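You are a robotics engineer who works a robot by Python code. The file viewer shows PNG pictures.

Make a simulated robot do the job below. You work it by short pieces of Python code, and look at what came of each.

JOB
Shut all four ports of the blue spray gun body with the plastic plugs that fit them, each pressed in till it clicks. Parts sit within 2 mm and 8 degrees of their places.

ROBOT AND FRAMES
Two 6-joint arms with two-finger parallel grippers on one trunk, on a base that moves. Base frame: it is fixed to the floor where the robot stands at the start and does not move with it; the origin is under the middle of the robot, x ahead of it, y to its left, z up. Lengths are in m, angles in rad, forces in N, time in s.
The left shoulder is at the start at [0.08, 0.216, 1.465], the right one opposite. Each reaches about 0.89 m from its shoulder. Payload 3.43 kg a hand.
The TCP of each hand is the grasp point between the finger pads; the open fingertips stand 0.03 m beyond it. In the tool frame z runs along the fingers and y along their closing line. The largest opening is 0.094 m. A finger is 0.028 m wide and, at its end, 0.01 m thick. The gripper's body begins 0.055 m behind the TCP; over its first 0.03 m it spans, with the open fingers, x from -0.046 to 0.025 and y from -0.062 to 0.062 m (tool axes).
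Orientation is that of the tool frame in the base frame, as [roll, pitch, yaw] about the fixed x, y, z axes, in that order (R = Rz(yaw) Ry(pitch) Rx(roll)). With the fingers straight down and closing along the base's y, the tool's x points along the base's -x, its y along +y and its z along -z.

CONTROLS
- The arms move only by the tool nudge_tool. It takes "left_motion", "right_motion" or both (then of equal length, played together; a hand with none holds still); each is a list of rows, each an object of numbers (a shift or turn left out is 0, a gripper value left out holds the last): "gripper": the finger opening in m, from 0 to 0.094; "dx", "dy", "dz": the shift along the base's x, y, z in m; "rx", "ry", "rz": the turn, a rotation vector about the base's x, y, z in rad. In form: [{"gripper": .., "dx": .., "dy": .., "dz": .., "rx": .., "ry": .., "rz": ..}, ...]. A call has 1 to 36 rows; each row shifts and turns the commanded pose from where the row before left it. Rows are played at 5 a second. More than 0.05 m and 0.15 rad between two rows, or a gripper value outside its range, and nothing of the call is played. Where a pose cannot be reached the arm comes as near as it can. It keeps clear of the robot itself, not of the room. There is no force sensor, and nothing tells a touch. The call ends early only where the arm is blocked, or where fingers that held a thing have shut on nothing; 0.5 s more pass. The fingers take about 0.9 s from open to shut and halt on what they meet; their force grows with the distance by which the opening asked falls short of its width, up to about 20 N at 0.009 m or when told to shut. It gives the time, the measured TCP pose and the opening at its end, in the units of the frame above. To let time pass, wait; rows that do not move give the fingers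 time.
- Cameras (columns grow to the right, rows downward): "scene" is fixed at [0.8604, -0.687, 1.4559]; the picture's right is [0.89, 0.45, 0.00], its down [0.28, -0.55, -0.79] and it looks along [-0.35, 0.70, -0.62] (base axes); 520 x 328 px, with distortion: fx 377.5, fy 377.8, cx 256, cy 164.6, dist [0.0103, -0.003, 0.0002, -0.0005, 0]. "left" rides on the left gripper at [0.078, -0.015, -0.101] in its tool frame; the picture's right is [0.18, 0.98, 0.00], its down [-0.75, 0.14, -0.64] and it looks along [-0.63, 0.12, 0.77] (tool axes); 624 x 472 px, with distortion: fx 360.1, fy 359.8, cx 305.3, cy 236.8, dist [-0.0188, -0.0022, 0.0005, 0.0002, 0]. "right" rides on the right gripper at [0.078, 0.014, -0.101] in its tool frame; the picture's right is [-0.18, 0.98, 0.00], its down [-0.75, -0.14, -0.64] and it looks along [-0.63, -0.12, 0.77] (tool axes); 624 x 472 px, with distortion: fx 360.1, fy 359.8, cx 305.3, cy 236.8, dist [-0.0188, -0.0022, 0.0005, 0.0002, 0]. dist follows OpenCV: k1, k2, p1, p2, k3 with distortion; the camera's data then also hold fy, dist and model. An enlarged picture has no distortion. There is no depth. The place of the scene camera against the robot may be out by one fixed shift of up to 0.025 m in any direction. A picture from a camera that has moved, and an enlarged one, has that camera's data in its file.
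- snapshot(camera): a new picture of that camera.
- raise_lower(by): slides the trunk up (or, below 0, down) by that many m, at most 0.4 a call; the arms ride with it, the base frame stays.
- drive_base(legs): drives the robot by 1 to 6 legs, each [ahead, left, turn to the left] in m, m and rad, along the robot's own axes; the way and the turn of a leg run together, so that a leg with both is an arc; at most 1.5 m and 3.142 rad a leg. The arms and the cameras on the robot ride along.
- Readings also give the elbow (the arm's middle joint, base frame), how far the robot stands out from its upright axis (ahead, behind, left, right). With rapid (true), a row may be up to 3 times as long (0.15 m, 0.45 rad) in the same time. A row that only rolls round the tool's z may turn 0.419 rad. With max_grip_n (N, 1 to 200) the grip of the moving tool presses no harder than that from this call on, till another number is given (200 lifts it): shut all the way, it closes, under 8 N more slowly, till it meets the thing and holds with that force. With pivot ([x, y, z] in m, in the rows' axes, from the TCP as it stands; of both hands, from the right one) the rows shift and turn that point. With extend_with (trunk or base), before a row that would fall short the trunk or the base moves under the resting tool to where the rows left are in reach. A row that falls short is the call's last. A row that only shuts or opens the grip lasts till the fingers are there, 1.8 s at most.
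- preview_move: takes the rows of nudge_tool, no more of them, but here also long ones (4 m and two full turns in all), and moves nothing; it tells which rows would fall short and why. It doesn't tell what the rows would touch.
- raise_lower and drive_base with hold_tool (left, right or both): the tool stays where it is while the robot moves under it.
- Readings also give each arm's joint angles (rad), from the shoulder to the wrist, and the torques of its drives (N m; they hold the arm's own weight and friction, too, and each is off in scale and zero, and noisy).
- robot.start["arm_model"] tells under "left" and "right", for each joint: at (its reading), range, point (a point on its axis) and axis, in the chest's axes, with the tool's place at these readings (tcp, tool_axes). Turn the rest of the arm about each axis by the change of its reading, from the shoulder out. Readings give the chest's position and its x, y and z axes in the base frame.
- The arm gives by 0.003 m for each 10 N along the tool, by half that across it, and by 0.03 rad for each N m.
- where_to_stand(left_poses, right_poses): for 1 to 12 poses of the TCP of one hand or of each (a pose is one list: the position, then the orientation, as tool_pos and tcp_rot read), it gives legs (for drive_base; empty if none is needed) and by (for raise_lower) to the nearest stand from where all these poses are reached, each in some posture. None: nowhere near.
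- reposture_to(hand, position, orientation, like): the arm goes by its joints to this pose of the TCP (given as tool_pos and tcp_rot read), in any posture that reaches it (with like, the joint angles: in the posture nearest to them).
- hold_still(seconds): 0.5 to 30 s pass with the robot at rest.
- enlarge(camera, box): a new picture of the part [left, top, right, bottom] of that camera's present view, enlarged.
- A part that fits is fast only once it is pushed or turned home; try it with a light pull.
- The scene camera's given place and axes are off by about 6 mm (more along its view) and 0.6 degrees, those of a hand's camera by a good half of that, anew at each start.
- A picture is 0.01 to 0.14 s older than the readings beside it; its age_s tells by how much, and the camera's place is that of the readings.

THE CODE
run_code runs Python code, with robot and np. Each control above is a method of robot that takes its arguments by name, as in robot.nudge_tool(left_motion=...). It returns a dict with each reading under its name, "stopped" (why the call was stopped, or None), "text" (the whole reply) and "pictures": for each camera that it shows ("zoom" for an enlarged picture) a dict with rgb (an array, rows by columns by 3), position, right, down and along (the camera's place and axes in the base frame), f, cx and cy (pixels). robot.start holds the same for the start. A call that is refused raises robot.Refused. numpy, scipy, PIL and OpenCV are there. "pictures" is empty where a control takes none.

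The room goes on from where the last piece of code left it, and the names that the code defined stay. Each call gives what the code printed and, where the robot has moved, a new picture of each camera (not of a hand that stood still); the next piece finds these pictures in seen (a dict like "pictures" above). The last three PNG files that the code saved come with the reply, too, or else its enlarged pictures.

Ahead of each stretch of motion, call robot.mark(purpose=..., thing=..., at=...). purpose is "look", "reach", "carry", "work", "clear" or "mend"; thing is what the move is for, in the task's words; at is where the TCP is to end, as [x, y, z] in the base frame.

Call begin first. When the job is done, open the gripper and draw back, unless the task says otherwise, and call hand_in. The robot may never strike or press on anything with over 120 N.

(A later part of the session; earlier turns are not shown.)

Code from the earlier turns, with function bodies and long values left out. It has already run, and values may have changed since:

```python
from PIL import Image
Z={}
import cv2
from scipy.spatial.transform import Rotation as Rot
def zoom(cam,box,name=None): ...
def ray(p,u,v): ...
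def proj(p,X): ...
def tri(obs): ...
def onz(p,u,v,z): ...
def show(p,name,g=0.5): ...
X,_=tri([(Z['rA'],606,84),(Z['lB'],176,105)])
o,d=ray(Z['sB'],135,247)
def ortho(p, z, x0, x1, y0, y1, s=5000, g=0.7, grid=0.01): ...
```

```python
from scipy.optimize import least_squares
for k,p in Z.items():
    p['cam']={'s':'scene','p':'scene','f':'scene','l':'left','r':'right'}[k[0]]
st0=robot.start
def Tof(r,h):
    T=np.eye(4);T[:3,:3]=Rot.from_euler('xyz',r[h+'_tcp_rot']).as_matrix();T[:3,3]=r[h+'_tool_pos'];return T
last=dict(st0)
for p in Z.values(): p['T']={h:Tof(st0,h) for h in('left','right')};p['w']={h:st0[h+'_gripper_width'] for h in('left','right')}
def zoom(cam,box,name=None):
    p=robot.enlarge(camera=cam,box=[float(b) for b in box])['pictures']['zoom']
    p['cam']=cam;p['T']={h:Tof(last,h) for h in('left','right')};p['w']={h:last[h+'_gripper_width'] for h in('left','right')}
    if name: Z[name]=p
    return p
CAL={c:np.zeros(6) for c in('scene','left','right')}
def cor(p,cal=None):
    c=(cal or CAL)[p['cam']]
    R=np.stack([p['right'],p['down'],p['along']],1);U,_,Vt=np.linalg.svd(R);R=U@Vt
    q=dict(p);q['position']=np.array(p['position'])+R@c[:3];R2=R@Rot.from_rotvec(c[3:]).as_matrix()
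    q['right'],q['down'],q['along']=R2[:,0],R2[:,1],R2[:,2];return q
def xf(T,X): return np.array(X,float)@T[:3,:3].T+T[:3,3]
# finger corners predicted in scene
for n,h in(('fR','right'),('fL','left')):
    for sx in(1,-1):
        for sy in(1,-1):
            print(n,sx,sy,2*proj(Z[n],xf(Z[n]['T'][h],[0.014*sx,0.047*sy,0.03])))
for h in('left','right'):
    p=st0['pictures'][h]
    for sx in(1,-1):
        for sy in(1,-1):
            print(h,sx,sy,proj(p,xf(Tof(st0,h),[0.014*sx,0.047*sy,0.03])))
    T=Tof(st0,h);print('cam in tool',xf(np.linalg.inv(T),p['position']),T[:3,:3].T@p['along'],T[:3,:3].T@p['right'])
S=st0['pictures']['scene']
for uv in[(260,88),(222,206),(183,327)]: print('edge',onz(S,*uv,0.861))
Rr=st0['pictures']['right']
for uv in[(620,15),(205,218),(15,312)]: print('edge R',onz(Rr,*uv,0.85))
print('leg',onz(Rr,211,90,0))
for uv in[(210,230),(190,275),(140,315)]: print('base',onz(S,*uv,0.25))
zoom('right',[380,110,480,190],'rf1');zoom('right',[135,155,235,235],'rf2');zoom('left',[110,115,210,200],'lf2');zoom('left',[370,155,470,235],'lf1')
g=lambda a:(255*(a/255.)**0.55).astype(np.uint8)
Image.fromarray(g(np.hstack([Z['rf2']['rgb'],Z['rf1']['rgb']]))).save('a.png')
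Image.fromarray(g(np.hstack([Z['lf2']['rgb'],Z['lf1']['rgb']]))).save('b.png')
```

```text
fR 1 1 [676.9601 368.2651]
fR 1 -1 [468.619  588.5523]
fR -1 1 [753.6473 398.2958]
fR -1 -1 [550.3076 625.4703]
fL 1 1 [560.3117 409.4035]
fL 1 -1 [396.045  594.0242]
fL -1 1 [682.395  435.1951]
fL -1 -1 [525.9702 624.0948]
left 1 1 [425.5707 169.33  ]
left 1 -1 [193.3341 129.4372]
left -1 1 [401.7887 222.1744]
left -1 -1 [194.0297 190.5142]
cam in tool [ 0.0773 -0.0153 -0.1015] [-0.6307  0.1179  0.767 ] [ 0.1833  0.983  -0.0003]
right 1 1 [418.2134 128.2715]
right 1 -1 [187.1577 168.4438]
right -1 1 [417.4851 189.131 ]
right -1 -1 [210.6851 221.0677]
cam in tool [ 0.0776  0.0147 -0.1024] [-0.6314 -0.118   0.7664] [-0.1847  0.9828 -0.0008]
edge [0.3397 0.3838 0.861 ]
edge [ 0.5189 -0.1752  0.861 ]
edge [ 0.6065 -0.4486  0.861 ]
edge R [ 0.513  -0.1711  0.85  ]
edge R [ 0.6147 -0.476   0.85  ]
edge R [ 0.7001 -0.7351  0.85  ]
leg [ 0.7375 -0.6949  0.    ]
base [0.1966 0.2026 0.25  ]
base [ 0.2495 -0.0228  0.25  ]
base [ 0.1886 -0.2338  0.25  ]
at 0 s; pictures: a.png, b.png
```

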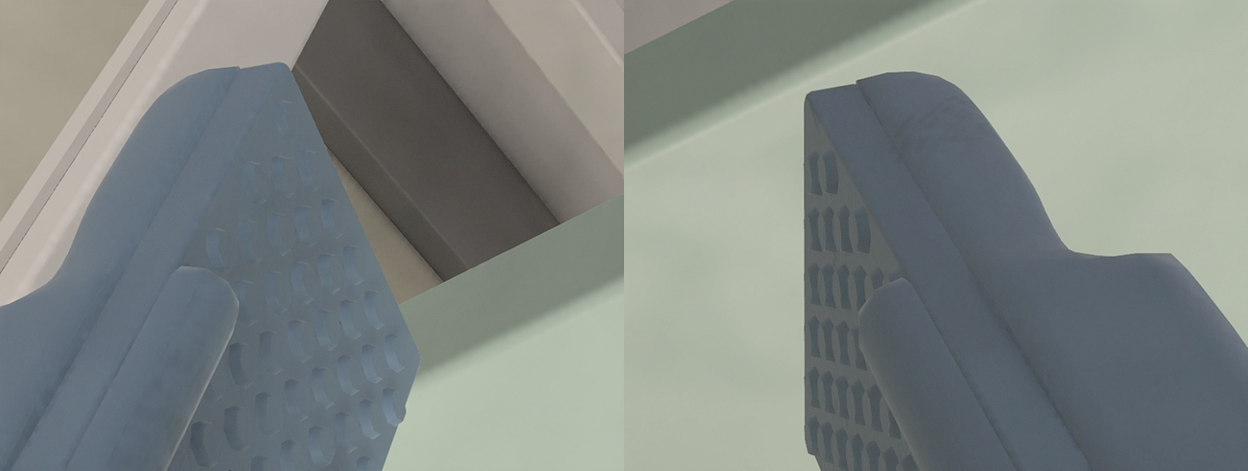

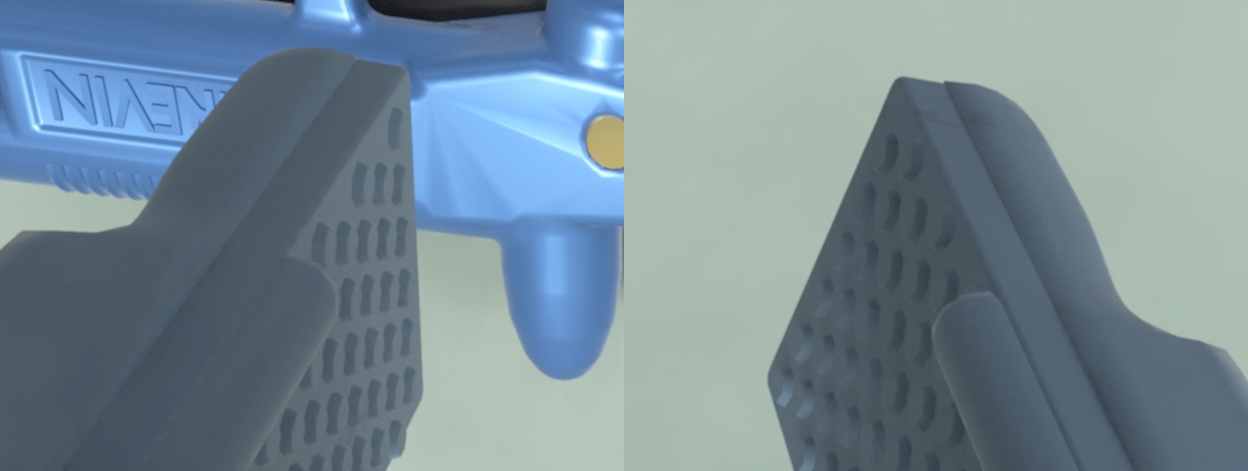

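```python
OBS=[]  # (picture name, point name, u, v)
FR={}   # point -> frame
PT={}
def add(pt,frame,*obs):
    FR[pt]=frame
    for n,u,v in obs:
        for o in list(OBS):
            if o[0]==n and o[1]==pt: OBS.remove(o)
        OBS.append((n,pt,u,v))
FOBS=[('rf2','right',1,-1,289,62),('rf2','right',-1,-1,421,362),('rf1','right',1,1,181,92),('rf1','right',-1,1,181,455),
('lf2','left',1,-1,408,67),('lf2','left',-1,-1,423,396),('lf1','left',1,1,274,76),('lf1','left',-1,1,143,380),
('fR','right',1,1,328.3,167.3),('fR','right',-1,1,367.3,182.3),('fL','left',1,1,265.3,184.3),('fL','left',-1,1,325.8,196.8)]
add('hole','world',('sA',286,209),('lA',144,237))
add('dimple','world',('sA',327,139),('lA',321,266))
add('hport','world',('sB',211.5,229),('rA',588,303))
add('barc','world',('sB',135.5,247),('lB',176,105),('rA',606,84))
add('barc2','world',('sB',236,277),('rA',554,207))
add('spur','world',('sB',120,17.5),('lB',386,72))
add('scrNE','world',('plate',393.5,55),('lP',205,349))
add('plNE','world',('plate',414,46),('lP',290,376))
FP=np.array([0.013,-0.013,0.03,0.0])
def Tf(p,fr): return np.eye(4) if fr=='world' else p['T'][fr]
def tri2(obs,fr='world'):
    A=np.zeros((3,3));b=np.zeros(3);rs=[]
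    for n,u,v in obs:
        p=Z[n];o,d=ray(cor(p),u,v);Ti=np.linalg.inv(Tf(p,fr));o=xf(Ti,o);d=Ti[:3,:3]@d
        M=np.eye(3)-np.outer(d,d);A+=M;b+=M@o;rs.append((o,d))
    X=np.linalg.solve(A,b)
    return X,np.array([np.linalg.norm(np.cross(X-o,d)) for o,d in rs])
def BA(verbose=True):
    global FP
    names=[k for k in FR if sum(o[1]==k for o in OBS)>1]
    X0=[tri2([(o[0],o[2],o[3]) for o in OBS if o[1]==k],FR[k])[0] for k in names]
    x0=np.concatenate([CAL['scene'],CAL['left'],CAL['right'],FP]+X0)
    obs=[o for o in OBS if o[1] in names]
    def res(x):
        cal={'scene':x[:6],'left':x[6:12],'right':x[12:18]};fp=x[18:22];P=dict(zip(names,x[22:].reshape(-1,3)))
        C={}
        def c(n):
            if n not in C: C[n]=cor(Z[n],cal)
            return C[n]
        r=[]
        for n,k,u,v in obs:
            X=xf(Tf(Z[n],FR[k]),P[k]);dist=np.linalg.norm(X-c(n)['position'])
            sig=np.hypot(0.0004*dist,0.0001 if FR[k]==Z[n]['cam'] else 0.0003)
            r+=list((proj(c(n),X)-[u,v])/Z[n]['f']*dist/sig)
        for n,h,sx,sy,u,v in FOBS:
            X=xf(Z[n]['T'][h],[fp[0] if sx>0 else fp[1],sy*(Z[n]['w'][h]/2+fp[3]),fp[2]]);dist=np.linalg.norm(X-c(n)['position'])
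            sig=0.0002 if Z[n]['cam']==h else 0.0006
            r+=list((proj(c(n),X)-[u,v])/Z[n]['f']*dist/sig)
        r+=list(x[:6]/[.014,.014,.016,.007,.007,.007])+list(x[6:12]/[.003,.003,.004,.005,.005,.005])+list(x[12:18]/[.003,.003,.004,.005,.005,.005])
        r+=[(fp[0]+fp[1])/0.001,(fp[0]-fp[1]-0.027)/0.002,(fp[2]-0.03)/0.0007,fp[3]/0.001]
        return np.array(r)
    s=least_squares(res,x0,x_scale=0.001,loss='soft_l1',f_scale=2.0)
    x=s.x;CAL['scene'],CAL['left'],CAL['right'],FP=x[:6],x[6:12],x[12:18],x[18:22]
    PT.update(zip(names,x[22:].reshape(-1,3)))
    sd=np.sqrt(np.diag(np.linalg.inv(s.jac.T@s.jac)))
    if verbose:
        print('cost',s.cost,len(s.fun))
        for i,c in enumerate(CAL): print(c,CAL[c],sd[6*i:6*i+6])
        print('FP',FP)
        for i,k in enumerate(names): print(k,FR[k],PT[k],sd[22+3*i:25+3*i])
        rr=s.fun[:2*(len(obs)+len(FOBS))].reshape(-1,2)
        for o,e in zip(obs+FOBS,rr):
            if np.abs(e).max()>1.5: print('  big',o,e)
BA()
```

```text
cost 17.857469534242977 80
scene [0.0025 0.016  0.0024 0.0082 0.0044 0.0018] [0.0034 0.0034 0.0022 0.0042 0.0042 0.0028]
left [ 0.005   0.0005  0.0001 -0.0034  0.0033 -0.0025] [0.0007 0.0008 0.0014 0.0034 0.0044 0.0019]
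right [ 0.0028  0.0019 -0.0034 -0.0008  0.0052 -0.0016] [0.0006 0.0009 0.0014 0.004  0.0029 0.0022]
FP [ 0.0138 -0.0138  0.0301  0.0005]
hole world [ 0.6856 -0.0015  0.8851] [0.0009 0.0008 0.0011]
dimple world [0.6854 0.0323 0.8848] [0.0009 0.0008 0.0011]
hport world [ 0.7052 -0.1085  0.8737] [0.0009 0.0009 0.0012]
barc world [ 0.6839 -0.0977  0.849 ] [0.0009 0.0009 0.0012]
barc2 world [ 0.7093 -0.0961  0.8488] [0.001  0.001  0.0012]
spur world [ 0.6589 -0.05    0.8778] [0.0009 0.0008 0.0011]
scrNE world [ 0.8032 -0.212   0.8586] [0.0011 0.0012 0.0015]
plNE world [ 0.8092 -0.2012  0.8557] [0.0011 0.0012 0.0015]
  big ('rf1', 'right', 1, 1, 181, 92) [0.1561 1.9713]
  big ('rf1', 'right', -1, 1, 181, 455) [ 0.0587 -5.2173]
at 0 s; pictures: none, as the robot has not moved
```

```python
Image.fromarray(ortho(cor(Z['lAll']),0.874,0.60,0.75,-0.125,0.08,s=6000)).save('a.png')
Image.fromarray(ortho(cor(Z['sAll']),0.874,0.60,0.75,-0.125,0.08,s=6000)).save('b.png')
P=cor(Z['plate'])
def height(p,uv_bot,zb,uv_top):
    B=onz(p,*uv_bot,zb);o,d=ray(p,*uv_top)
    t=((B-o)[:2]@d[:2])/(d[:2]@d[:2]);return B,o+t*d
A=cor(Z['plateA']);Bp=cor(Z['plateB'])
print('plate top',[onz(P,*uv,0.856) for uv in[(123,13),(414,46),(424,316),(88,269)]])
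print('blk y',height(A,(191,230),0.856,(197,192)))
print('blk g',height(A,(433,253),0.856,(440,215)))
print('blk g2',height(Bp,(171,213),0.856,(176,176)))
print('blk r',height(Bp,(470,284),0.856,(477,247)))
```

```text
plate top [array([ 0.6859, -0.2417,  0.856 ]), array([ 0.8096, -0.2011,  0.856 ]), array([ 0.849 , -0.3247,  0.856 ]), array([ 0.7253, -0.3641,  0.856 ])]
blk y (array([ 0.7484, -0.2752,  0.856 ]), array([ 0.7487, -0.2751,  0.8702]))
blk g (array([ 0.8002, -0.2564,  0.856 ]), array([ 0.8001, -0.2565,  0.87  ]))
blk g2 (array([ 0.7615, -0.3212,  0.856 ]), array([ 0.7617, -0.3212,  0.8698]))
blk r (array([ 0.8249, -0.3087,  0.856 ]), array([ 0.8247, -0.3088,  0.8697]))
at 0 s; pictures: a.png, b.png
```

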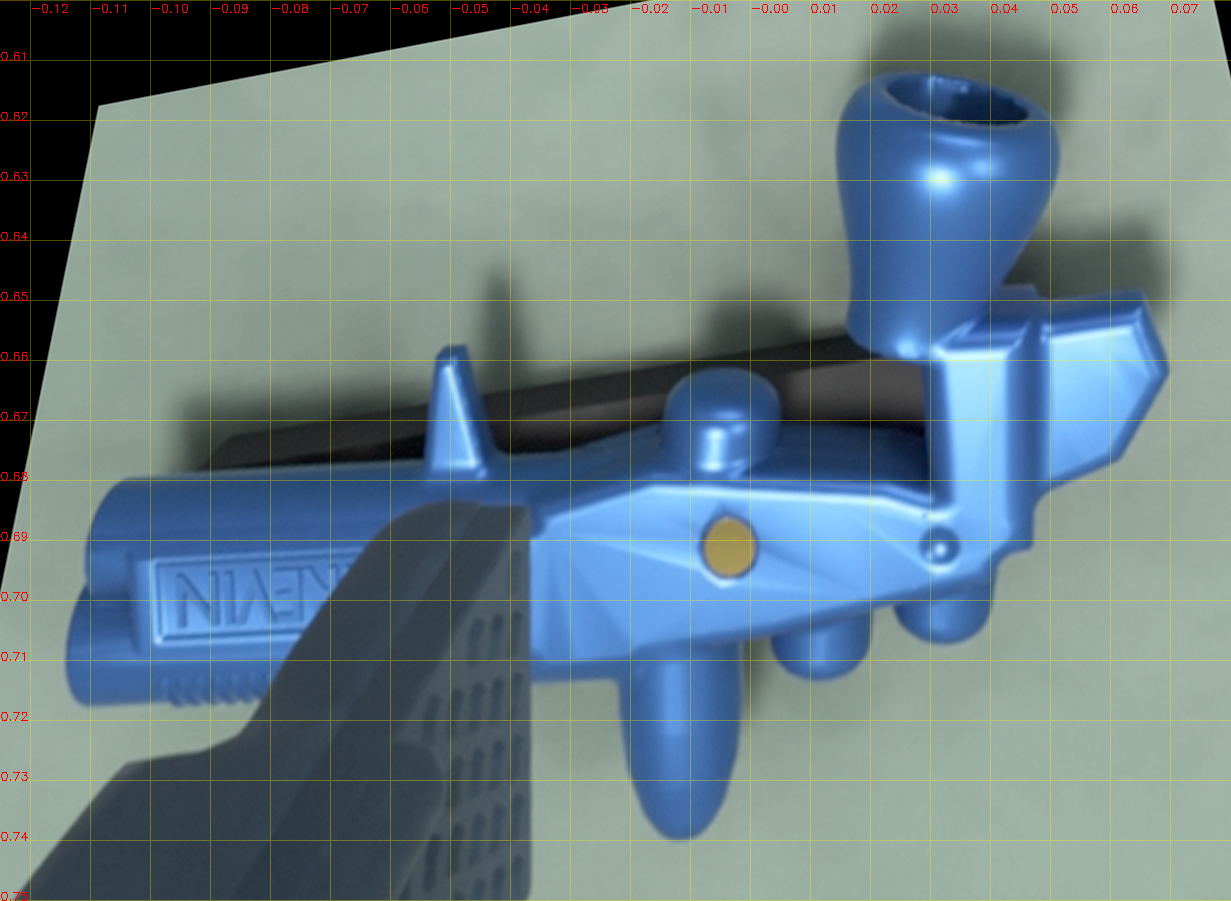

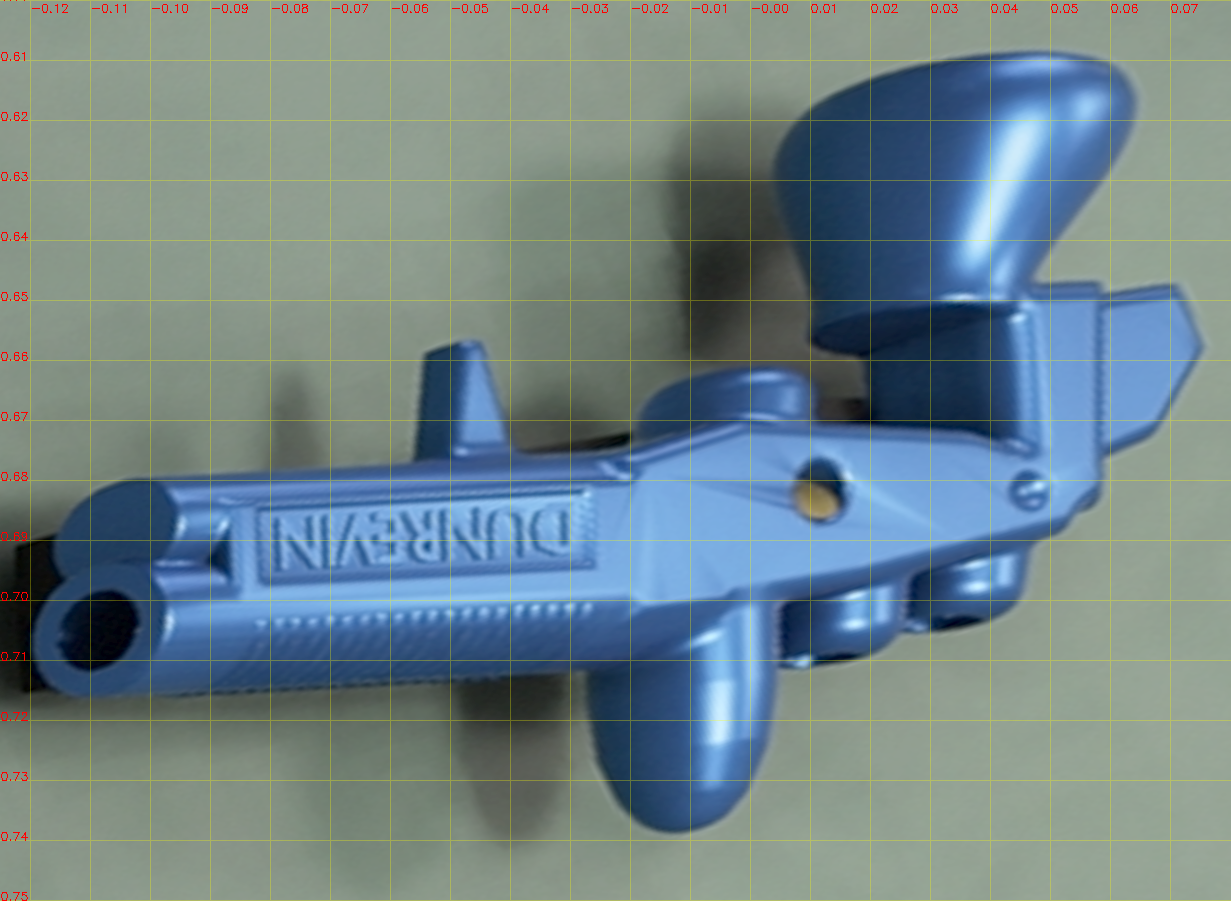

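```python
PL={}
for k,p,b,t in[('yellow',A,(145,136),(150,88)),('greenNE',A,(392,166),(401,119)),('greenSW',Bp,(130,124),(135,76)),('red',Bp,(392,155),(402,110))]:
    B,T=height(p,b,0.872,t);print(k,B,T);PL[k]=T
AM=st0['arm_model'];JI=[0,1,3,4,5,6]
def fk(h,q,chest):
    m=AM[h];T=np.eye(4)
    for i in JI:
        a=np.array(m['axis'][i]);a/=np.linalg.norm(a);p=np.array(m['point'][i])
        R=Rot.from_rotvec(a*(q[i]-m['at'][i])).as_matrix();M=np.eye(4);M[:3,:3]=R;M[:3,3]=p-R@p;T=T@M
    E=np.eye(4);E[:3,:3]=Rot.from_matrix(np.array(m['tool_axes']).T).as_matrix();E[:3,3]=m['tcp']
    return chest@T@E
def ik(h,T,q0,chest):
    rg=np.array(AM[h]['range'])[JI]
    def f(x):
        q=np.zeros(7);q[JI]=x;F=fk(h,q,chest)
        return np.r_[F[:3,3]-T[:3,3],0.3*Rot.from_matrix(F[:3,:3]@T[:3,:3].T).as_rotvec()]
    s=least_squares(f,np.clip(np.array(q0)[JI],rg[:,0]+1e-4,rg[:,1]-1e-4),bounds=(rg[:,0],rg[:,1]))
    q=np.zeros(7);q[JI]=s.x;return q,np.linalg.norm(s.fun)
def mk(pos,z,x):
    z=np.array(z,float);z/=np.linalg.norm(z);x=np.array(x,float);x-=z*(x@z);x/=np.linalg.norm(x)
    T=np.eye(4);T[:3,:3]=np.stack([x,np.cross(z,x),z],1);T[:3,3]=pos;return T
def lerp(A,B,s):
    T=np.eye(4);T[:3,3]=A[:3,3]*(1-s)+B[:3,3]*s
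    T[:3,:3]=Rot.from_rotvec(s*Rot.from_matrix(B[:3,:3]@A[:3,:3].T).as_rotvec()).as_matrix()@A[:3,:3];return T
def track(h,Ts,q,chest,n=6):
    T0=fk(h,q,chest)
    for nm,T in Ts:
        worst=0;qs=[]
        for s in np.linspace(0,1,n+1)[1:]:
            q,e=ik(h,lerp(T0,T,s),q,chest);worst=max(worst,e);qs.append(q)
        print(nm,q.round(2),'err %.4f'%worst,'min|j6| %.2f'%np.abs(np.array(qs)[:,5]).min());T0=T
    return q
ch=np.eye(4);ch[:3,3]=[0.19,-0.04,1.4665]
d=np.radians
def Lpres(phi,pos):  # phi: elevation angle of gun x in the x-z plane
    a=d(phi+8)
    return mk(pos,[0,-1,0],[np.sin(a),0,-np.cos(a)])
g0=mk([0.691,-0.034,0.895],[0,0,-1],[0.165,0.986,0])
track('left',[('grasp',g0),('handle',Lpres(48,[0.74,-0.10,1.0])),('rear',Lpres(135,[0.70,-0.10,1.0])),('mid',Lpres(40,[0.74,-0.10,1.02])),('nose',Lpres(-55,[0.78,-0.10,1.02])),('back',g0)],np.array(st0['left_joint angles']),ch)
s=0.707
track('right',[('yellow',mk([0.726,-0.258,0.906],[0,0,-1],[-1,0,0])),('ins',mk([0.65,-0.12,1.09],[s,0,-s],[-s,0,-s])),('red+',mk([0.80,-0.287,0.96],[0,0,-1],[-1,0,0])),('red',mk([0.80,-0.287,0.906],[0,0,-1],[-1,0,0])),('ins',mk([0.63,-0.12,1.06],[s,0,-s],[-s,0,-s]))],np.array(st0['right_joint angles']),ch)
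# what left camera sees at grasp
pl=dict(st0['pictures']['left']);pl['cam']='left';pl=cor(pl);TL0=Tof(st0,'left')
for nm,X in[('low',[0.711,0.012,0.874]),('up',[0.704,0.032,0.874]),('nose',[0.616,0.034,0.874]),('handle',[0.705,-0.1085,0.874])]:
    print(nm,proj(pl,xf(TL0@np.linalg.inv(g0),X)))
print('bar top',height(cor(Z['lB']),(300,110),0.849,(272,138)), height(cor(Z['rA']),(606,84),0.849,(623,98)))
```

```text
yellow [ 0.7327 -0.2672  0.872 ] [ 0.7328 -0.2672  0.8892]
greenNE [ 0.7864 -0.25    0.872 ] [ 0.7865 -0.2499  0.8889]
greenSW [ 0.7484 -0.315   0.872 ] [ 0.7485 -0.315   0.8893]
red [ 0.8019 -0.2971  0.872 ] [ 0.8022 -0.297   0.8884]
grasp [-0.46  0.33  0.    1.24  0.   -1.57 -1.27] err 0.0000 min|j6| 1.57
handle [-0.15  0.48  0.    0.67  1.63 -1.43 -2.97] err 0.0000 min|j6| 1.23
rear [-0.49  0.    0.    1.88  0.8  -0.96 -3.  ] err 0.2338 min|j6| 0.96
mid [-0.15  0.43  0.    0.83  1.62 -1.43 -2.72] err 0.1882 min|j6| 1.21
nose [-0.14  0.68  0.    0.37  1.64 -1.45 -1.27] err 0.0000 min|j6| 1.43
back [-0.46  0.33  0.    1.24  0.   -1.57 -1.27] err 0.0000 min|j6| 1.48
yellow [ 0.01  0.28  0.    1.35  0.   -1.63 -0.01] err 0.0000 min|j6| 1.63
ins [-0.52 -0.16  0.    2.27 -0.37 -1.41  0.45] err 0.0000 min|j6| 1.41
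red+ [ 0.06  0.52  0.    1.15  0.   -1.67 -0.06] err 0.0000 min|j6| 1.48
red [ 0.06  0.54  0.    0.95  0.   -1.49 -0.06] err 0.0000 min|j6| 1.49
ins [-0.56 -0.24  0.    2.24 -0.4  -1.32  0.52] err 0.0000 min|j6| 1.32
low [356.5201  68.7606]
up [339.9059  -5.415 ]
nose [ 29.9736 -18.3918]
handle [319.7291 307.7957]
bar top (array([ 0.6807, -0.0755,  0.849 ]), array([ 0.6807, -0.0756,  0.863 ])) (array([ 0.6838, -0.0978,  0.849 ]), array([ 0.6838, -0.0978,  0.8526]))
at 0 s; pictures: none, as the robot has not moved
```

```python
def upd(r,pr=True):
    global last
    last=dict(last);last.update({k:v for k,v in r.items() if k!='pictures'})
    if pr:
        print('t',r['time'],'stopped',r['stopped'])
        for h in('left','right'):
            print(' ',h,last[h+'_tool_pos'],last[h+'_tcp_rot'],'w',last[h+'_gripper_width'],'q',last[h+'_joint angles'],'tau',last[h+'_joint torques'])
    return r
robot.mark(purpose='reach',thing='blue spray gun body and plastic plugs',at=[0.712,-0.41,1.0])
r=upd(robot.drive_base(legs=[[0.19,-0.04,0.0]]))
print(r['text'])
```

```text
t 2.7 stopped None
  left [0.8007, 0.0201, 1.0848] [-3.141, 0.0, 3.14] w 0.0942 q [-0.283, 0.637, 0.0, 1.347, 0.0, -1.984, 0.283] tau [-1.33, 19.79, -0.7, 7.28, 0.06, -0.08, -0.23]
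  right [0.7131, -0.4108, 1.0005] [3.141, 0.0, 3.141] w 0.0939 q [0.335, 0.339, 0.0, 1.564, 0.0, -1.904, -0.335] tau [-0.45, 12.56, 0.81, 5.21, 0.09, 0.18, 0.09]
time: 2.7
left_tool_pos: [0.8007, 0.0201, 1.0848]
left_tcp_rot: [-3.141, 0.0, 3.14]
left_gripper_width: 0.0942
left_joint angles: [-0.283, 0.637, 0.0, 1.347, 0.0, -1.984, 0.283]
left_joint torques: [-1.33, 19.79, -0.7, 7.28, 0.06, -0.08, -0.23]
left_elbow: [0.5076, 0.1093, 1.1965]
right_tool_pos: [0.7131, -0.4108, 1.0005]
right_tcp_rot: [3.141, 0.0, 3.141]
right_gripper_width: 0.0939
right_joint angles: [0.335, 0.339, 0.0, 1.564, 0.0, -1.904, -0.335]
right_joint torques: [-0.45, 12.56, 0.81, 5.21, 0.09, 0.18, 0.09]
right_elbow: [0.4207, -0.3055, 1.1371]
trunk travel left (down, up): [-0.797, 0.043]
robot x, y, heading: [0.1937, -0.0409, -0.002]
stands out: [0.656, 0.371, 0.345, 0.431]
chest position: [0.1908, -0.0405, 1.4657]
chest axes: [[1.0, -0.0016, 0.0012], [0.0016, 1.0, -0.0002], [-0.0012, 0.0003, 1.0]]
at 3 s; pictures: scene, right, left
```

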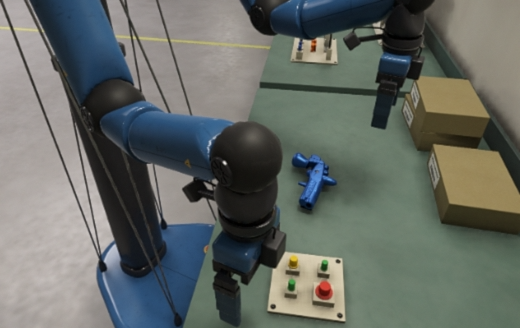

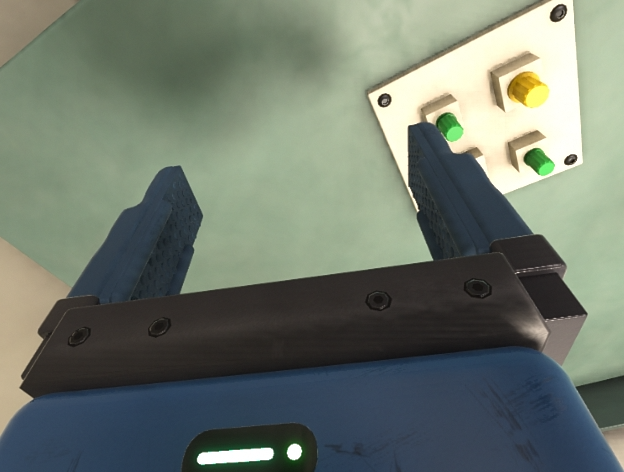

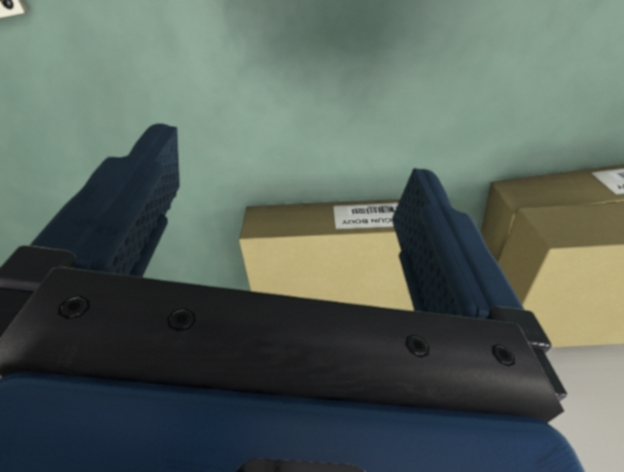

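```python
zoom('scene',[280,25,350,70],'other')
zoom('right',[470,0,610,185],'r1a')
zoom('right',[360,70,480,160],'r1b')
```

```text
at 3 s; pictures: 032_zoom.png, 033_zoom.png, 034_zoom.png
```

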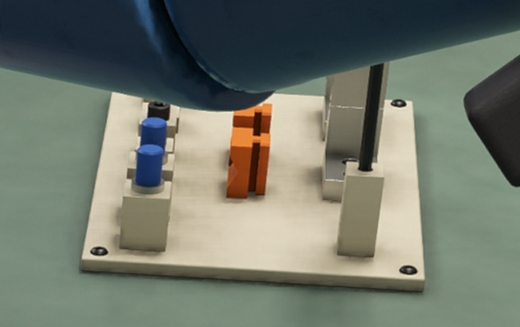

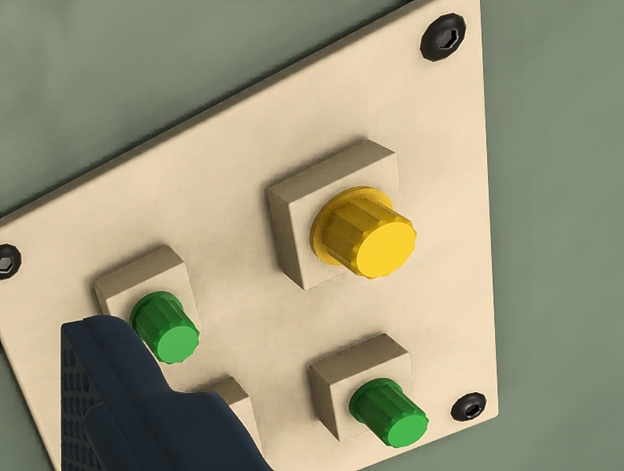

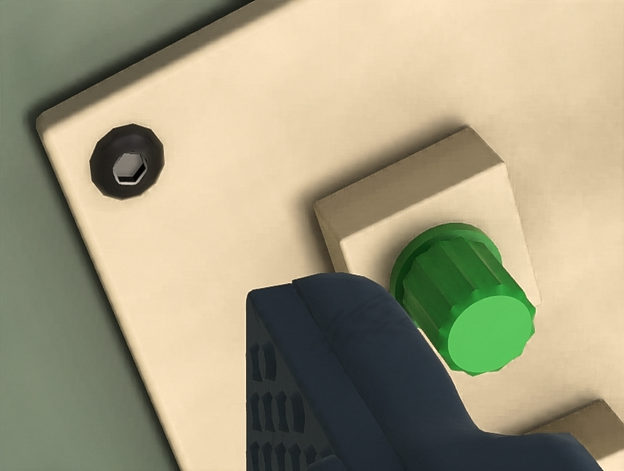

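```python
add('yellow','world',('plateA',150,88),('r1a',386,249))
add('greenNE','world',('plateA',401,118),('r1a',407,430))
add('greenSW','world',('plateB',135,75.5),('r1b',490,334))
add('scrNE','world',('r1a',472,410))
add('scrNW','world',('plateA',34,52),('r1a',448.5,40))
add('scrSW','world',('plate',112.5,249),('r1b',129.5,169))
add('plNE','world',('r1a',498.5,415))
add('blkY','world',('plateA',197,192),('r1a',305.5,288.5))
add('blkY2','world',('plateA',85,180),('r1a',289,203))
BA()
CMD={h:Tof(last,h) for h in('left','right')}
def chest():
    T=np.eye(4);T[:3,:3]=Rot.from_matrix(np.array(last['chest axes']).T).as_matrix();T[:3,3]=last['chest position'];return T
def dens(Ts,blend=0.4):
    # corner-rounded dense pose path
    out=[Ts[0]];cur=Ts[0]
    for i in range(1,len(Ts)):
        if i<len(Ts)-1:
            l0=np.linalg.norm(Ts[i][:3,3]-Ts[i-1][:3,3]);l1=np.linalg.norm(Ts[i+1][:3,3]-Ts[i][:3,3])
            a=lerp(Ts[i-1],Ts[i],1-blend);b=lerp(Ts[i],Ts[i+1],blend)
            out+=[lerp(cur,a,s) for s in np.linspace(0,1,21)[1:]]
            out+=[lerp(lerp(a,Ts[i],s),lerp(Ts[i],b,s),s) for s in np.linspace(0,1,21)[1:]];cur=b
        else: out+=[lerp(cur,Ts[i],s) for s in np.linspace(0,1,21)[1:]]
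    return out
def rel(A,B): return B[:3,3]-A[:3,3],Rot.from_matrix(B[:3,:3]@A[:3,:3].T).as_rotvec()
def plan(left=None,right=None,gl=None,gr=None,v=0.03,w=0.12,n=None,gspan=(0.0,0.7)):
    P={}
    for h,W in(('left',left),('right',right)):
        if W is None: continue
        D=dens([CMD[h]]+list(W));c=[0]
        for a,b in zip(D,D[1:]):
            dp,dr=rel(a,b);c.append(c[-1]+max(np.linalg.norm(dp)/v,np.linalg.norm(dr)/w)+1e-9)
        P[h]=(D,np.array(c))
    L=max(c[-1] for D,c in P.values())
    if n is None: n=int(np.ceil(L+1)) if L>1.5 else int(max(1,np.ceil(L)))
    wts=np.ones(n)
    if n>=3: wts[0]=wts[-1]=0.5
    if n>=7: wts[0]=wts[-1]=0.35;wts[1]=wts[-2]=0.75
    S=np.cumsum(wts)/wts.sum();rows={};poses={}
    for h,(D,c) in P.items():
        g=gl if h=='left' else gr;prev=CMD[h];R=[];poses[h]=[]
        for i,s in enumerate(S):
            f=np.interp(s*c[-1],c,np.arange(len(D)));k=min(int(f),len(D)-2);T=lerp(D[k],D[k+1],f-k)
            dp,dr=rel(prev,T);row=dict(zip(['dx','dy','dz','rx','ry','rz'],[float(x) for x in np.r_[dp,dr]]))
            if g is not None and i>=int(gspan[0]*n): row['gripper']=float(g)
            R.append(row);prev=T;poses[h].append(T)
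        rows[h+'_motion']=R
    return rows,poses
def check(**k):
    rows,poses=plan(**k)
    for h,Ts in poses.items():
        q=np.array(last[h+'_joint angles']);Q=[q];E=0
        for T in Ts:
            q,e=ik(h,T,q,chest());Q.append(q);E=max(E,e)
        Q=np.array(Q);print(h,len(Ts),'end',q.round(2),'err %.4f'%E,'maxstep',np.abs(np.diff(Q,axis=0)).max(0).round(2))
    print(robot.preview_move(**rows)['text'])
def move(**k):
    rows,poses=plan(**k)
    r=upd(robot.nudge_tool(**rows))
    for h,Ts in poses.items():
        CMD[h]=Ts[-1] if not r['stopped'] else Tof(last,h)
    for h in CMD:
        dp,dr=rel(CMD[h],Tof(last,h));print('  off',h,(dp*1000).round(1),dr.round(3))
    if r['stopped']: print(r['text'])
    return r
def sh(T,d):
    T=T.copy();T[:3,3]+=np.array(d);return T
gpre=mk([0.690,-0.034,0.955],[0,0,-1],[-0.165,-0.986,0])
DOWN=lambda p:mk(p,[0,0,-1],[-1,0,0])
ypre=DOWN(PT['yellow']+[0,0,0.05])
check(left=[gpre],right=[ypre],gl=0.088,gr=0.032)
```

```text
cost 20.390370963067483 112
scene [0.0033 0.0174 0.0034 0.01   0.0034 0.0025] [0.0027 0.0022 0.0018 0.0028 0.0034 0.0019]
left [ 0.0046  0.0008 -0.0004 -0.0018  0.0058 -0.0016] [0.0007 0.0007 0.0012 0.0026 0.0038 0.0018]
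right [ 0.0028  0.0023 -0.0039  0.0015  0.005  -0.0017] [0.0005 0.0008 0.0012 0.0034 0.0024 0.002 ]
FP [ 0.0139 -0.0138  0.0302  0.0007]
hole world [ 0.6851 -0.0012  0.885 ] [0.0007 0.0007 0.0011]
dimple world [0.6849 0.0327 0.8847] [0.0007 0.0007 0.0011]
hport world [ 0.7048 -0.1083  0.8737] [0.0008 0.0008 0.0012]
barc world [ 0.6835 -0.0974  0.8489] [0.0007 0.0008 0.0012]
barc2 world [ 0.7088 -0.0959  0.8488] [0.0008 0.0009 0.0012]
spur world [ 0.6584 -0.0497  0.8777] [0.0007 0.0006 0.0011]
scrNE world [ 0.8028 -0.2114  0.8581] [0.0008 0.0009 0.0014]
plNE world [ 0.8085 -0.2005  0.8551] [0.0008 0.0009 0.0014]
yellow world [ 0.7325 -0.2668  0.8888] [0.0007 0.0008 0.0014]
greenNE world [ 0.786  -0.2492  0.8882] [0.0008 0.0008 0.0014]
greenSW world [ 0.7482 -0.3144  0.8891] [0.0007 0.0006 0.0014]
scrNW world [ 0.6963 -0.2468  0.8599] [0.0007 0.0011 0.0017]
scrSW world [ 0.7311 -0.3531  0.8591] [0.0007 0.0005 0.0015]
blkY world [ 0.7482 -0.2746  0.8695] [0.0007 0.0007 0.0015]
blkY2 world [ 0.7243 -0.2828  0.8698] [0.0007 0.0008 0.0015]
  big ('rf1', 'right', 1, 1, 181, 92) [0.0782 1.97  ]
  big ('rf1', 'right', -1, 1, 181, 455) [ 0.0654 -5.3204]
left 13 end [-0.46  0.32  0.    1.45  0.   -1.77  1.87] err 0.0000 maxstep [0.02 0.03 0.   0.02 0.   0.02 0.14]
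right 13 end [ 0.02  0.3   0.    1.43  0.   -1.73 -0.02] err 0.0000 maxstep [0.03 0.01 0.   0.02 0.   0.02 0.03]
every row is in reach
at 3 s; pictures: scene
```

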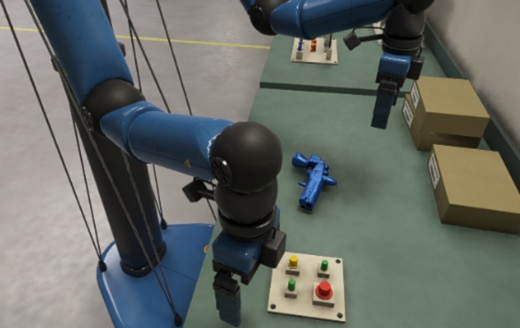

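```python
robot.mark(purpose='reach',thing='blue spray gun body',at=[0.690,-0.034,0.891])
r=move(left=[gpre],gl=0.088)
```

```text
t 5.5 stopped None
  left [0.6918, -0.0332, 0.955] [3.14, 0.005, -1.736] w 0.0879 q [-0.463, 0.318, 0.0, 1.456, -0.003, -1.773, 1.871] tau [-1.43, 15.33, -0.8, 7.38, -0.02, -0.08, -0.3]
  right [0.7136, -0.4111, 1.0] [3.141, 0.0, 3.141] w 0.0939 q [0.335, 0.339, 0.0, 1.566, 0.0, -1.904, -0.335] tau [-0.88, 12.6, 0.26, 4.95, 0.05, 0.09, 0.06]
  off left [1.8 0.8 0. ] [0.005 0.001 0.001]
  off right [ 0.5 -0.3 -0.5] [0. 0. 0.]
at 6 s; pictures: scene, left
```

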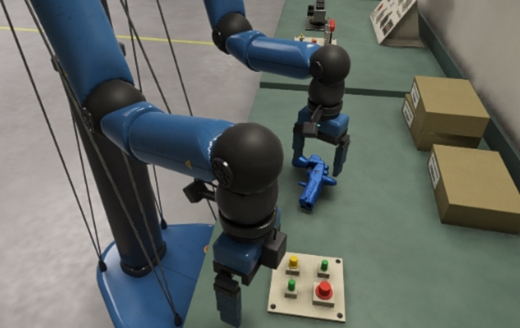

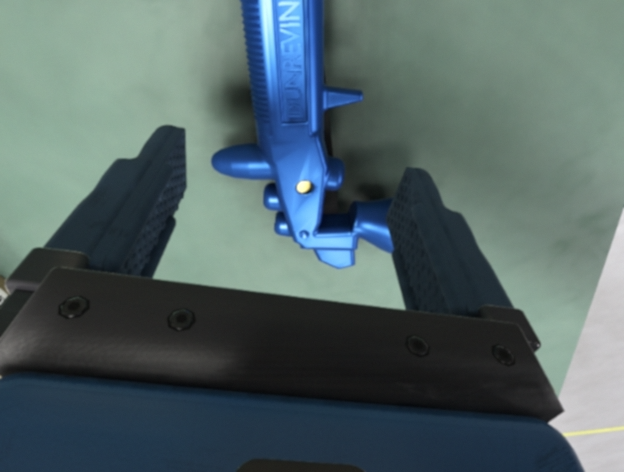

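```python
zoom('left',[200,70,400,280],'l2all')
zoom('left',[250,160,400,275],'l2a')
def foot(im,T,w,x0,y0,s,col=(255,0,0)):
    for sy in(1,-1):
        P=xf(T,[[0.014,sy*w/2,0.03],[-0.014,sy*w/2,0.03],[-0.014,sy*(w/2+0.01),0.03],[0.014,sy*(w/2+0.01),0.03]])
        cv2.polylines(im,[np.round(np.stack([(P[:,1]-y0)*s,(P[:,0]-x0)*s],1)).astype(np.int32)],True,col,1)
im=ortho(cor(Z['l2all']),0.874,0.62,0.76,-0.075,0.07,s=7000)
G0=mk([0.6905,-0.0335,0.891],[0,0,-1],[-0.165,-0.986,0])
foot(im,G0,0.088,0.62,-0.075,7000);foot(im,G0,0.048,0.62,-0.075,7000,(255,255,255))
Image.fromarray(im).save('a.png');show(Z['l2a'],'b.png',0.7);show(Z['l2all'],'c.png',0.7)
for k in('hole','dimple'): print(2*proj(cor(Z['l2a']),PT[k]))
print(2*proj(cor(Z['l2all']),PT['spur']))
```

```text
[454.4147 240.2159]
[446.1503 613.9556]
[895.7256 133.1119]
at 6 s; pictures: a.png, b.png, c.png
```

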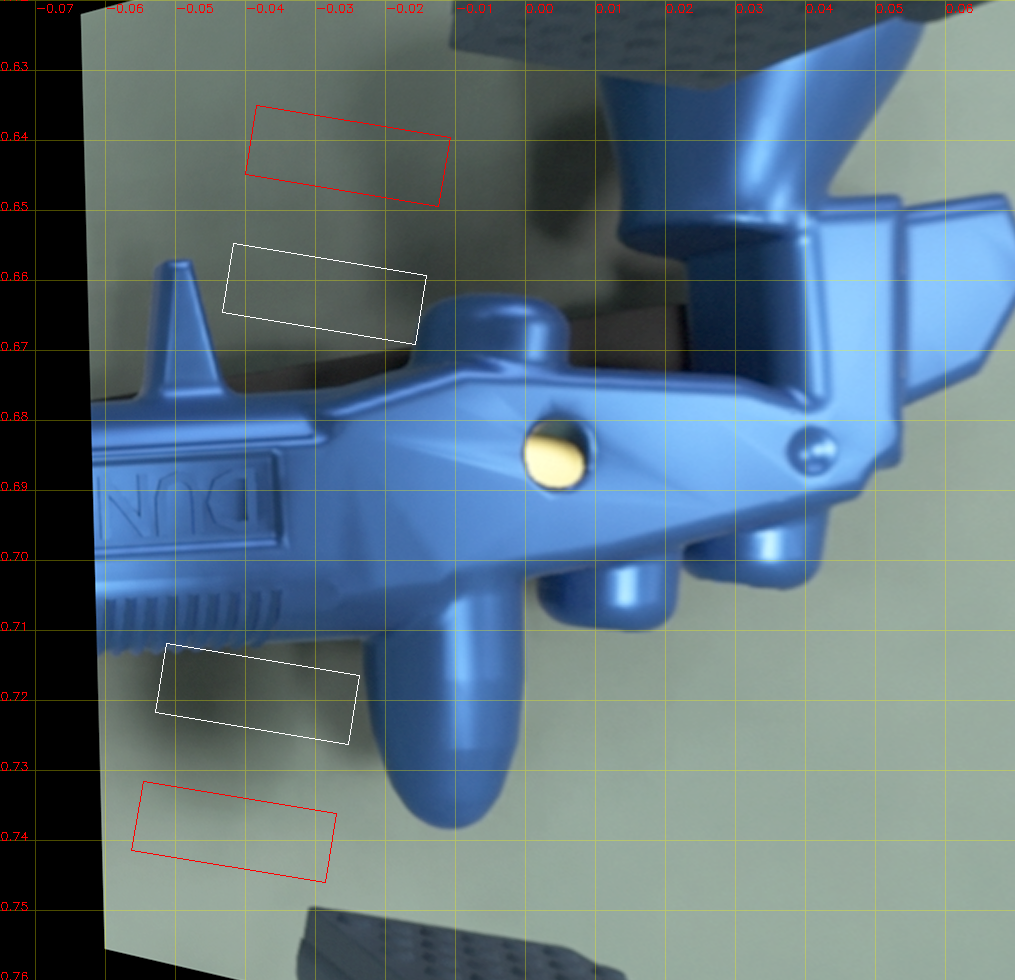

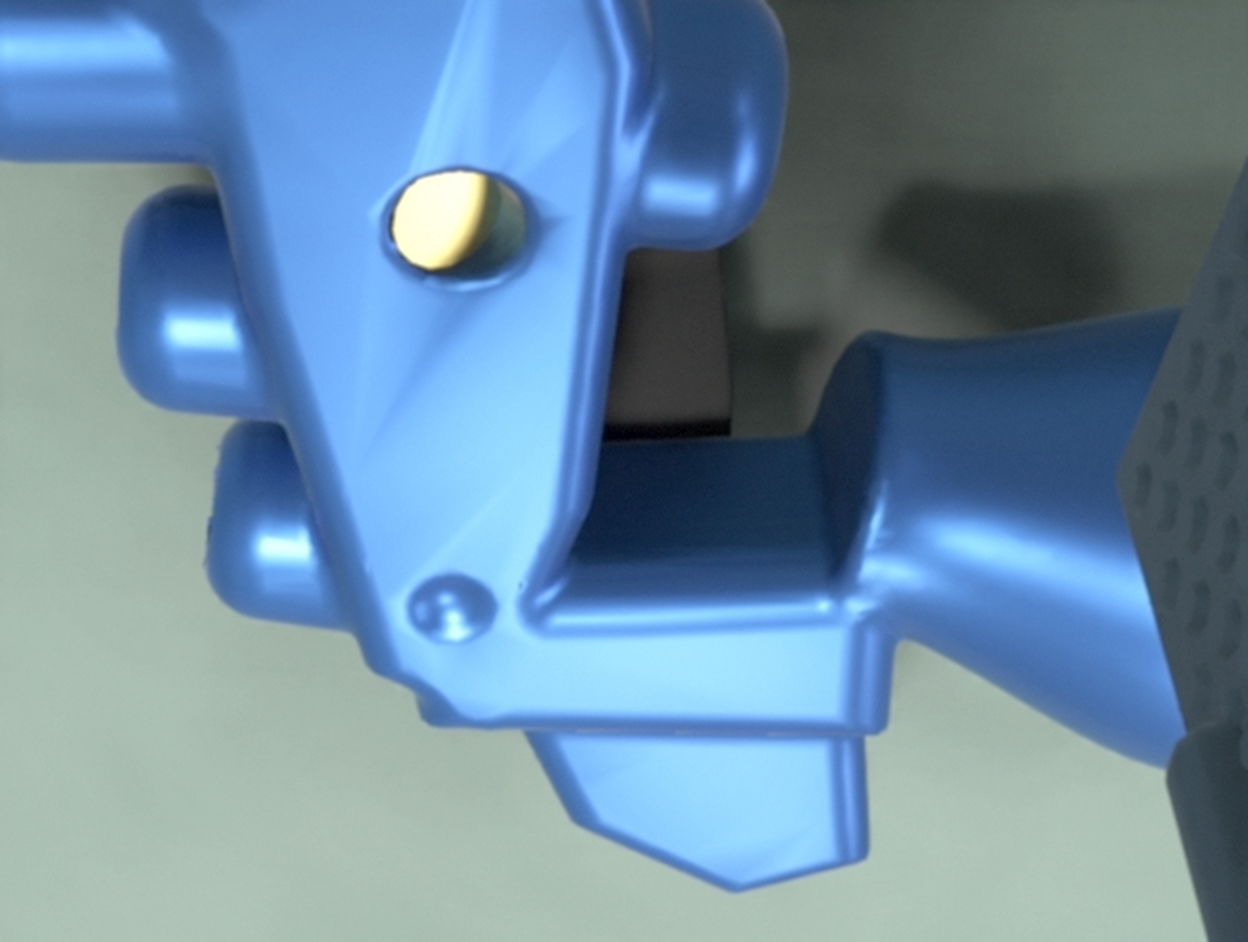

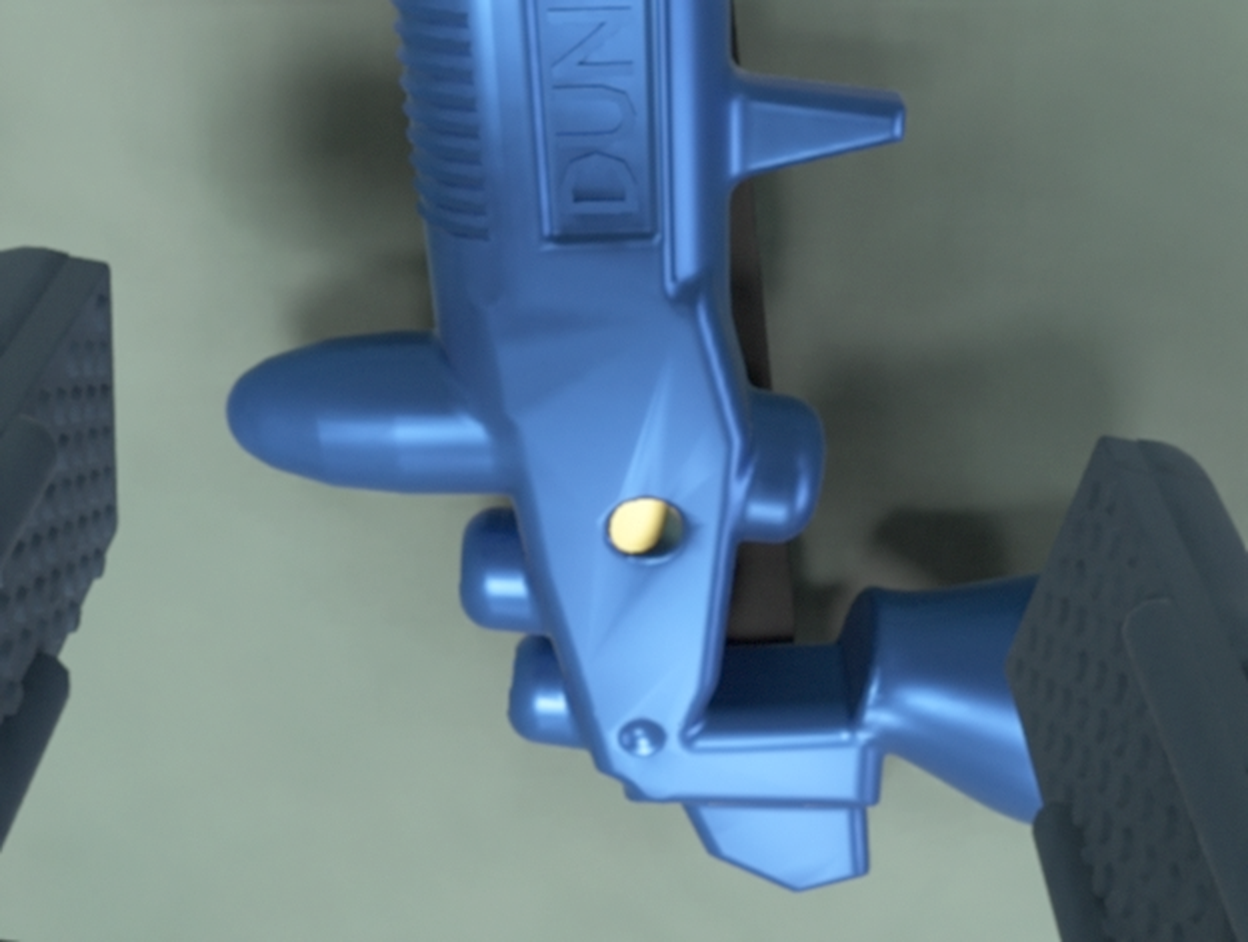

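```python
add('hole','world',('l2a',229.5,114.5));add('dimple','world',('l2a',225.5,304));add('spur','world',('l2all',449,57))
BA(False);print({k:PT[k] for k in('hole','dimple','spur','hport')})
def goal(h,T):
    # command that brings the measured pose to T, given the present tracking offset
    M=Tof(last,h);G=np.eye(4);G[:3,3]=T[:3,3]+CMD[h][:3,3]-M[:3,3];G[:3,:3]=CMD[h][:3,:3]@M[:3,:3].T@T[:3,:3];return G
G0=mk([0.6895,-0.0342,0.8915],[0,0,-1],[-0.165,-0.986,0])
r=move(left=[goal('left',G0)],gl=0.080,v=0.02)
```

```text
{'hole': array([ 0.6853, -0.0021,  0.8856]), 'dimple': array([0.6851, 0.0316, 0.8853]), 'spur': array([ 0.6588, -0.0509,  0.8778]), 'hport': array([ 0.705 , -0.1092,  0.8742])}
t 7.0 stopped None
  left [0.6904, -0.035, 0.8911] [-3.14, -0.003, -1.733] w 0.0802 q [-0.464, 0.316, 0.0, 1.258, 0.002, -1.569, 1.874] tau [-1.0, 15.8, -0.69, 6.99, 0.12, -0.06, -0.35]
  right [0.7137, -0.4112, 1.0] [3.141, 0.0, 3.141] w 0.0939 q [0.335, 0.339, 0.0, 1.566, 0.0, -1.904, -0.335] tau [-0.86, 12.74, 0.61, 4.88, 0.04, 0.06, 0.17]
  off left [ 2.7  0.  -0.4] [ 0.002 -0.     0.004]
  off right [ 0.6 -0.4 -0.5] [0. 0. 0.]
at 7 s; pictures: scene, left
```

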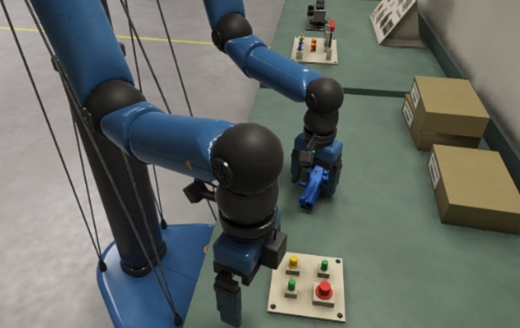

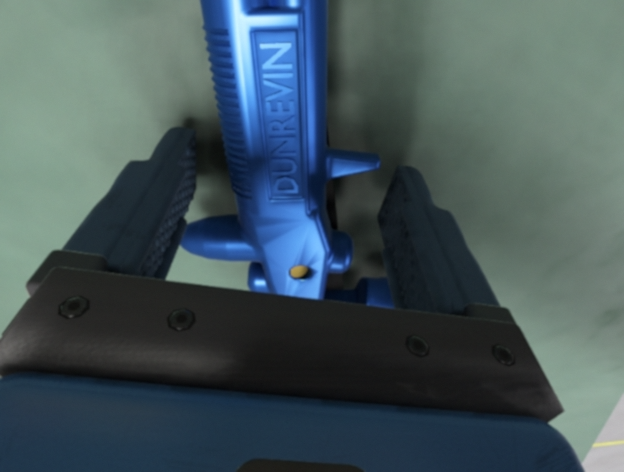

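```python
zoom('left',[160,110,420,305],'l3all');zoom('left',[200,0,340,105],'l3top')
im=ortho(cor(Z['l3all']),0.8745,0.62,0.76,-0.075,0.07,s=7000)
foot(im,Tof(last,'left'),0.080,0.62,-0.075,7000);foot(im,Tof(last,'left'),0.048,0.62,-0.075,7000,(255,255,255))
Image.fromarray(im).save('a.png');show(Z['l3all'],'b.png',0.7);show(Z['l3top'],'c.png',0.7)
print(2*proj(cor(Z['l3all']),[PT['spur'],PT['hole']]))
```

```text
[[1032.8058  251.5843]
 [ 664.8328  781.6064]]
at 7 s; pictures: a.png, b.png, c.png
```

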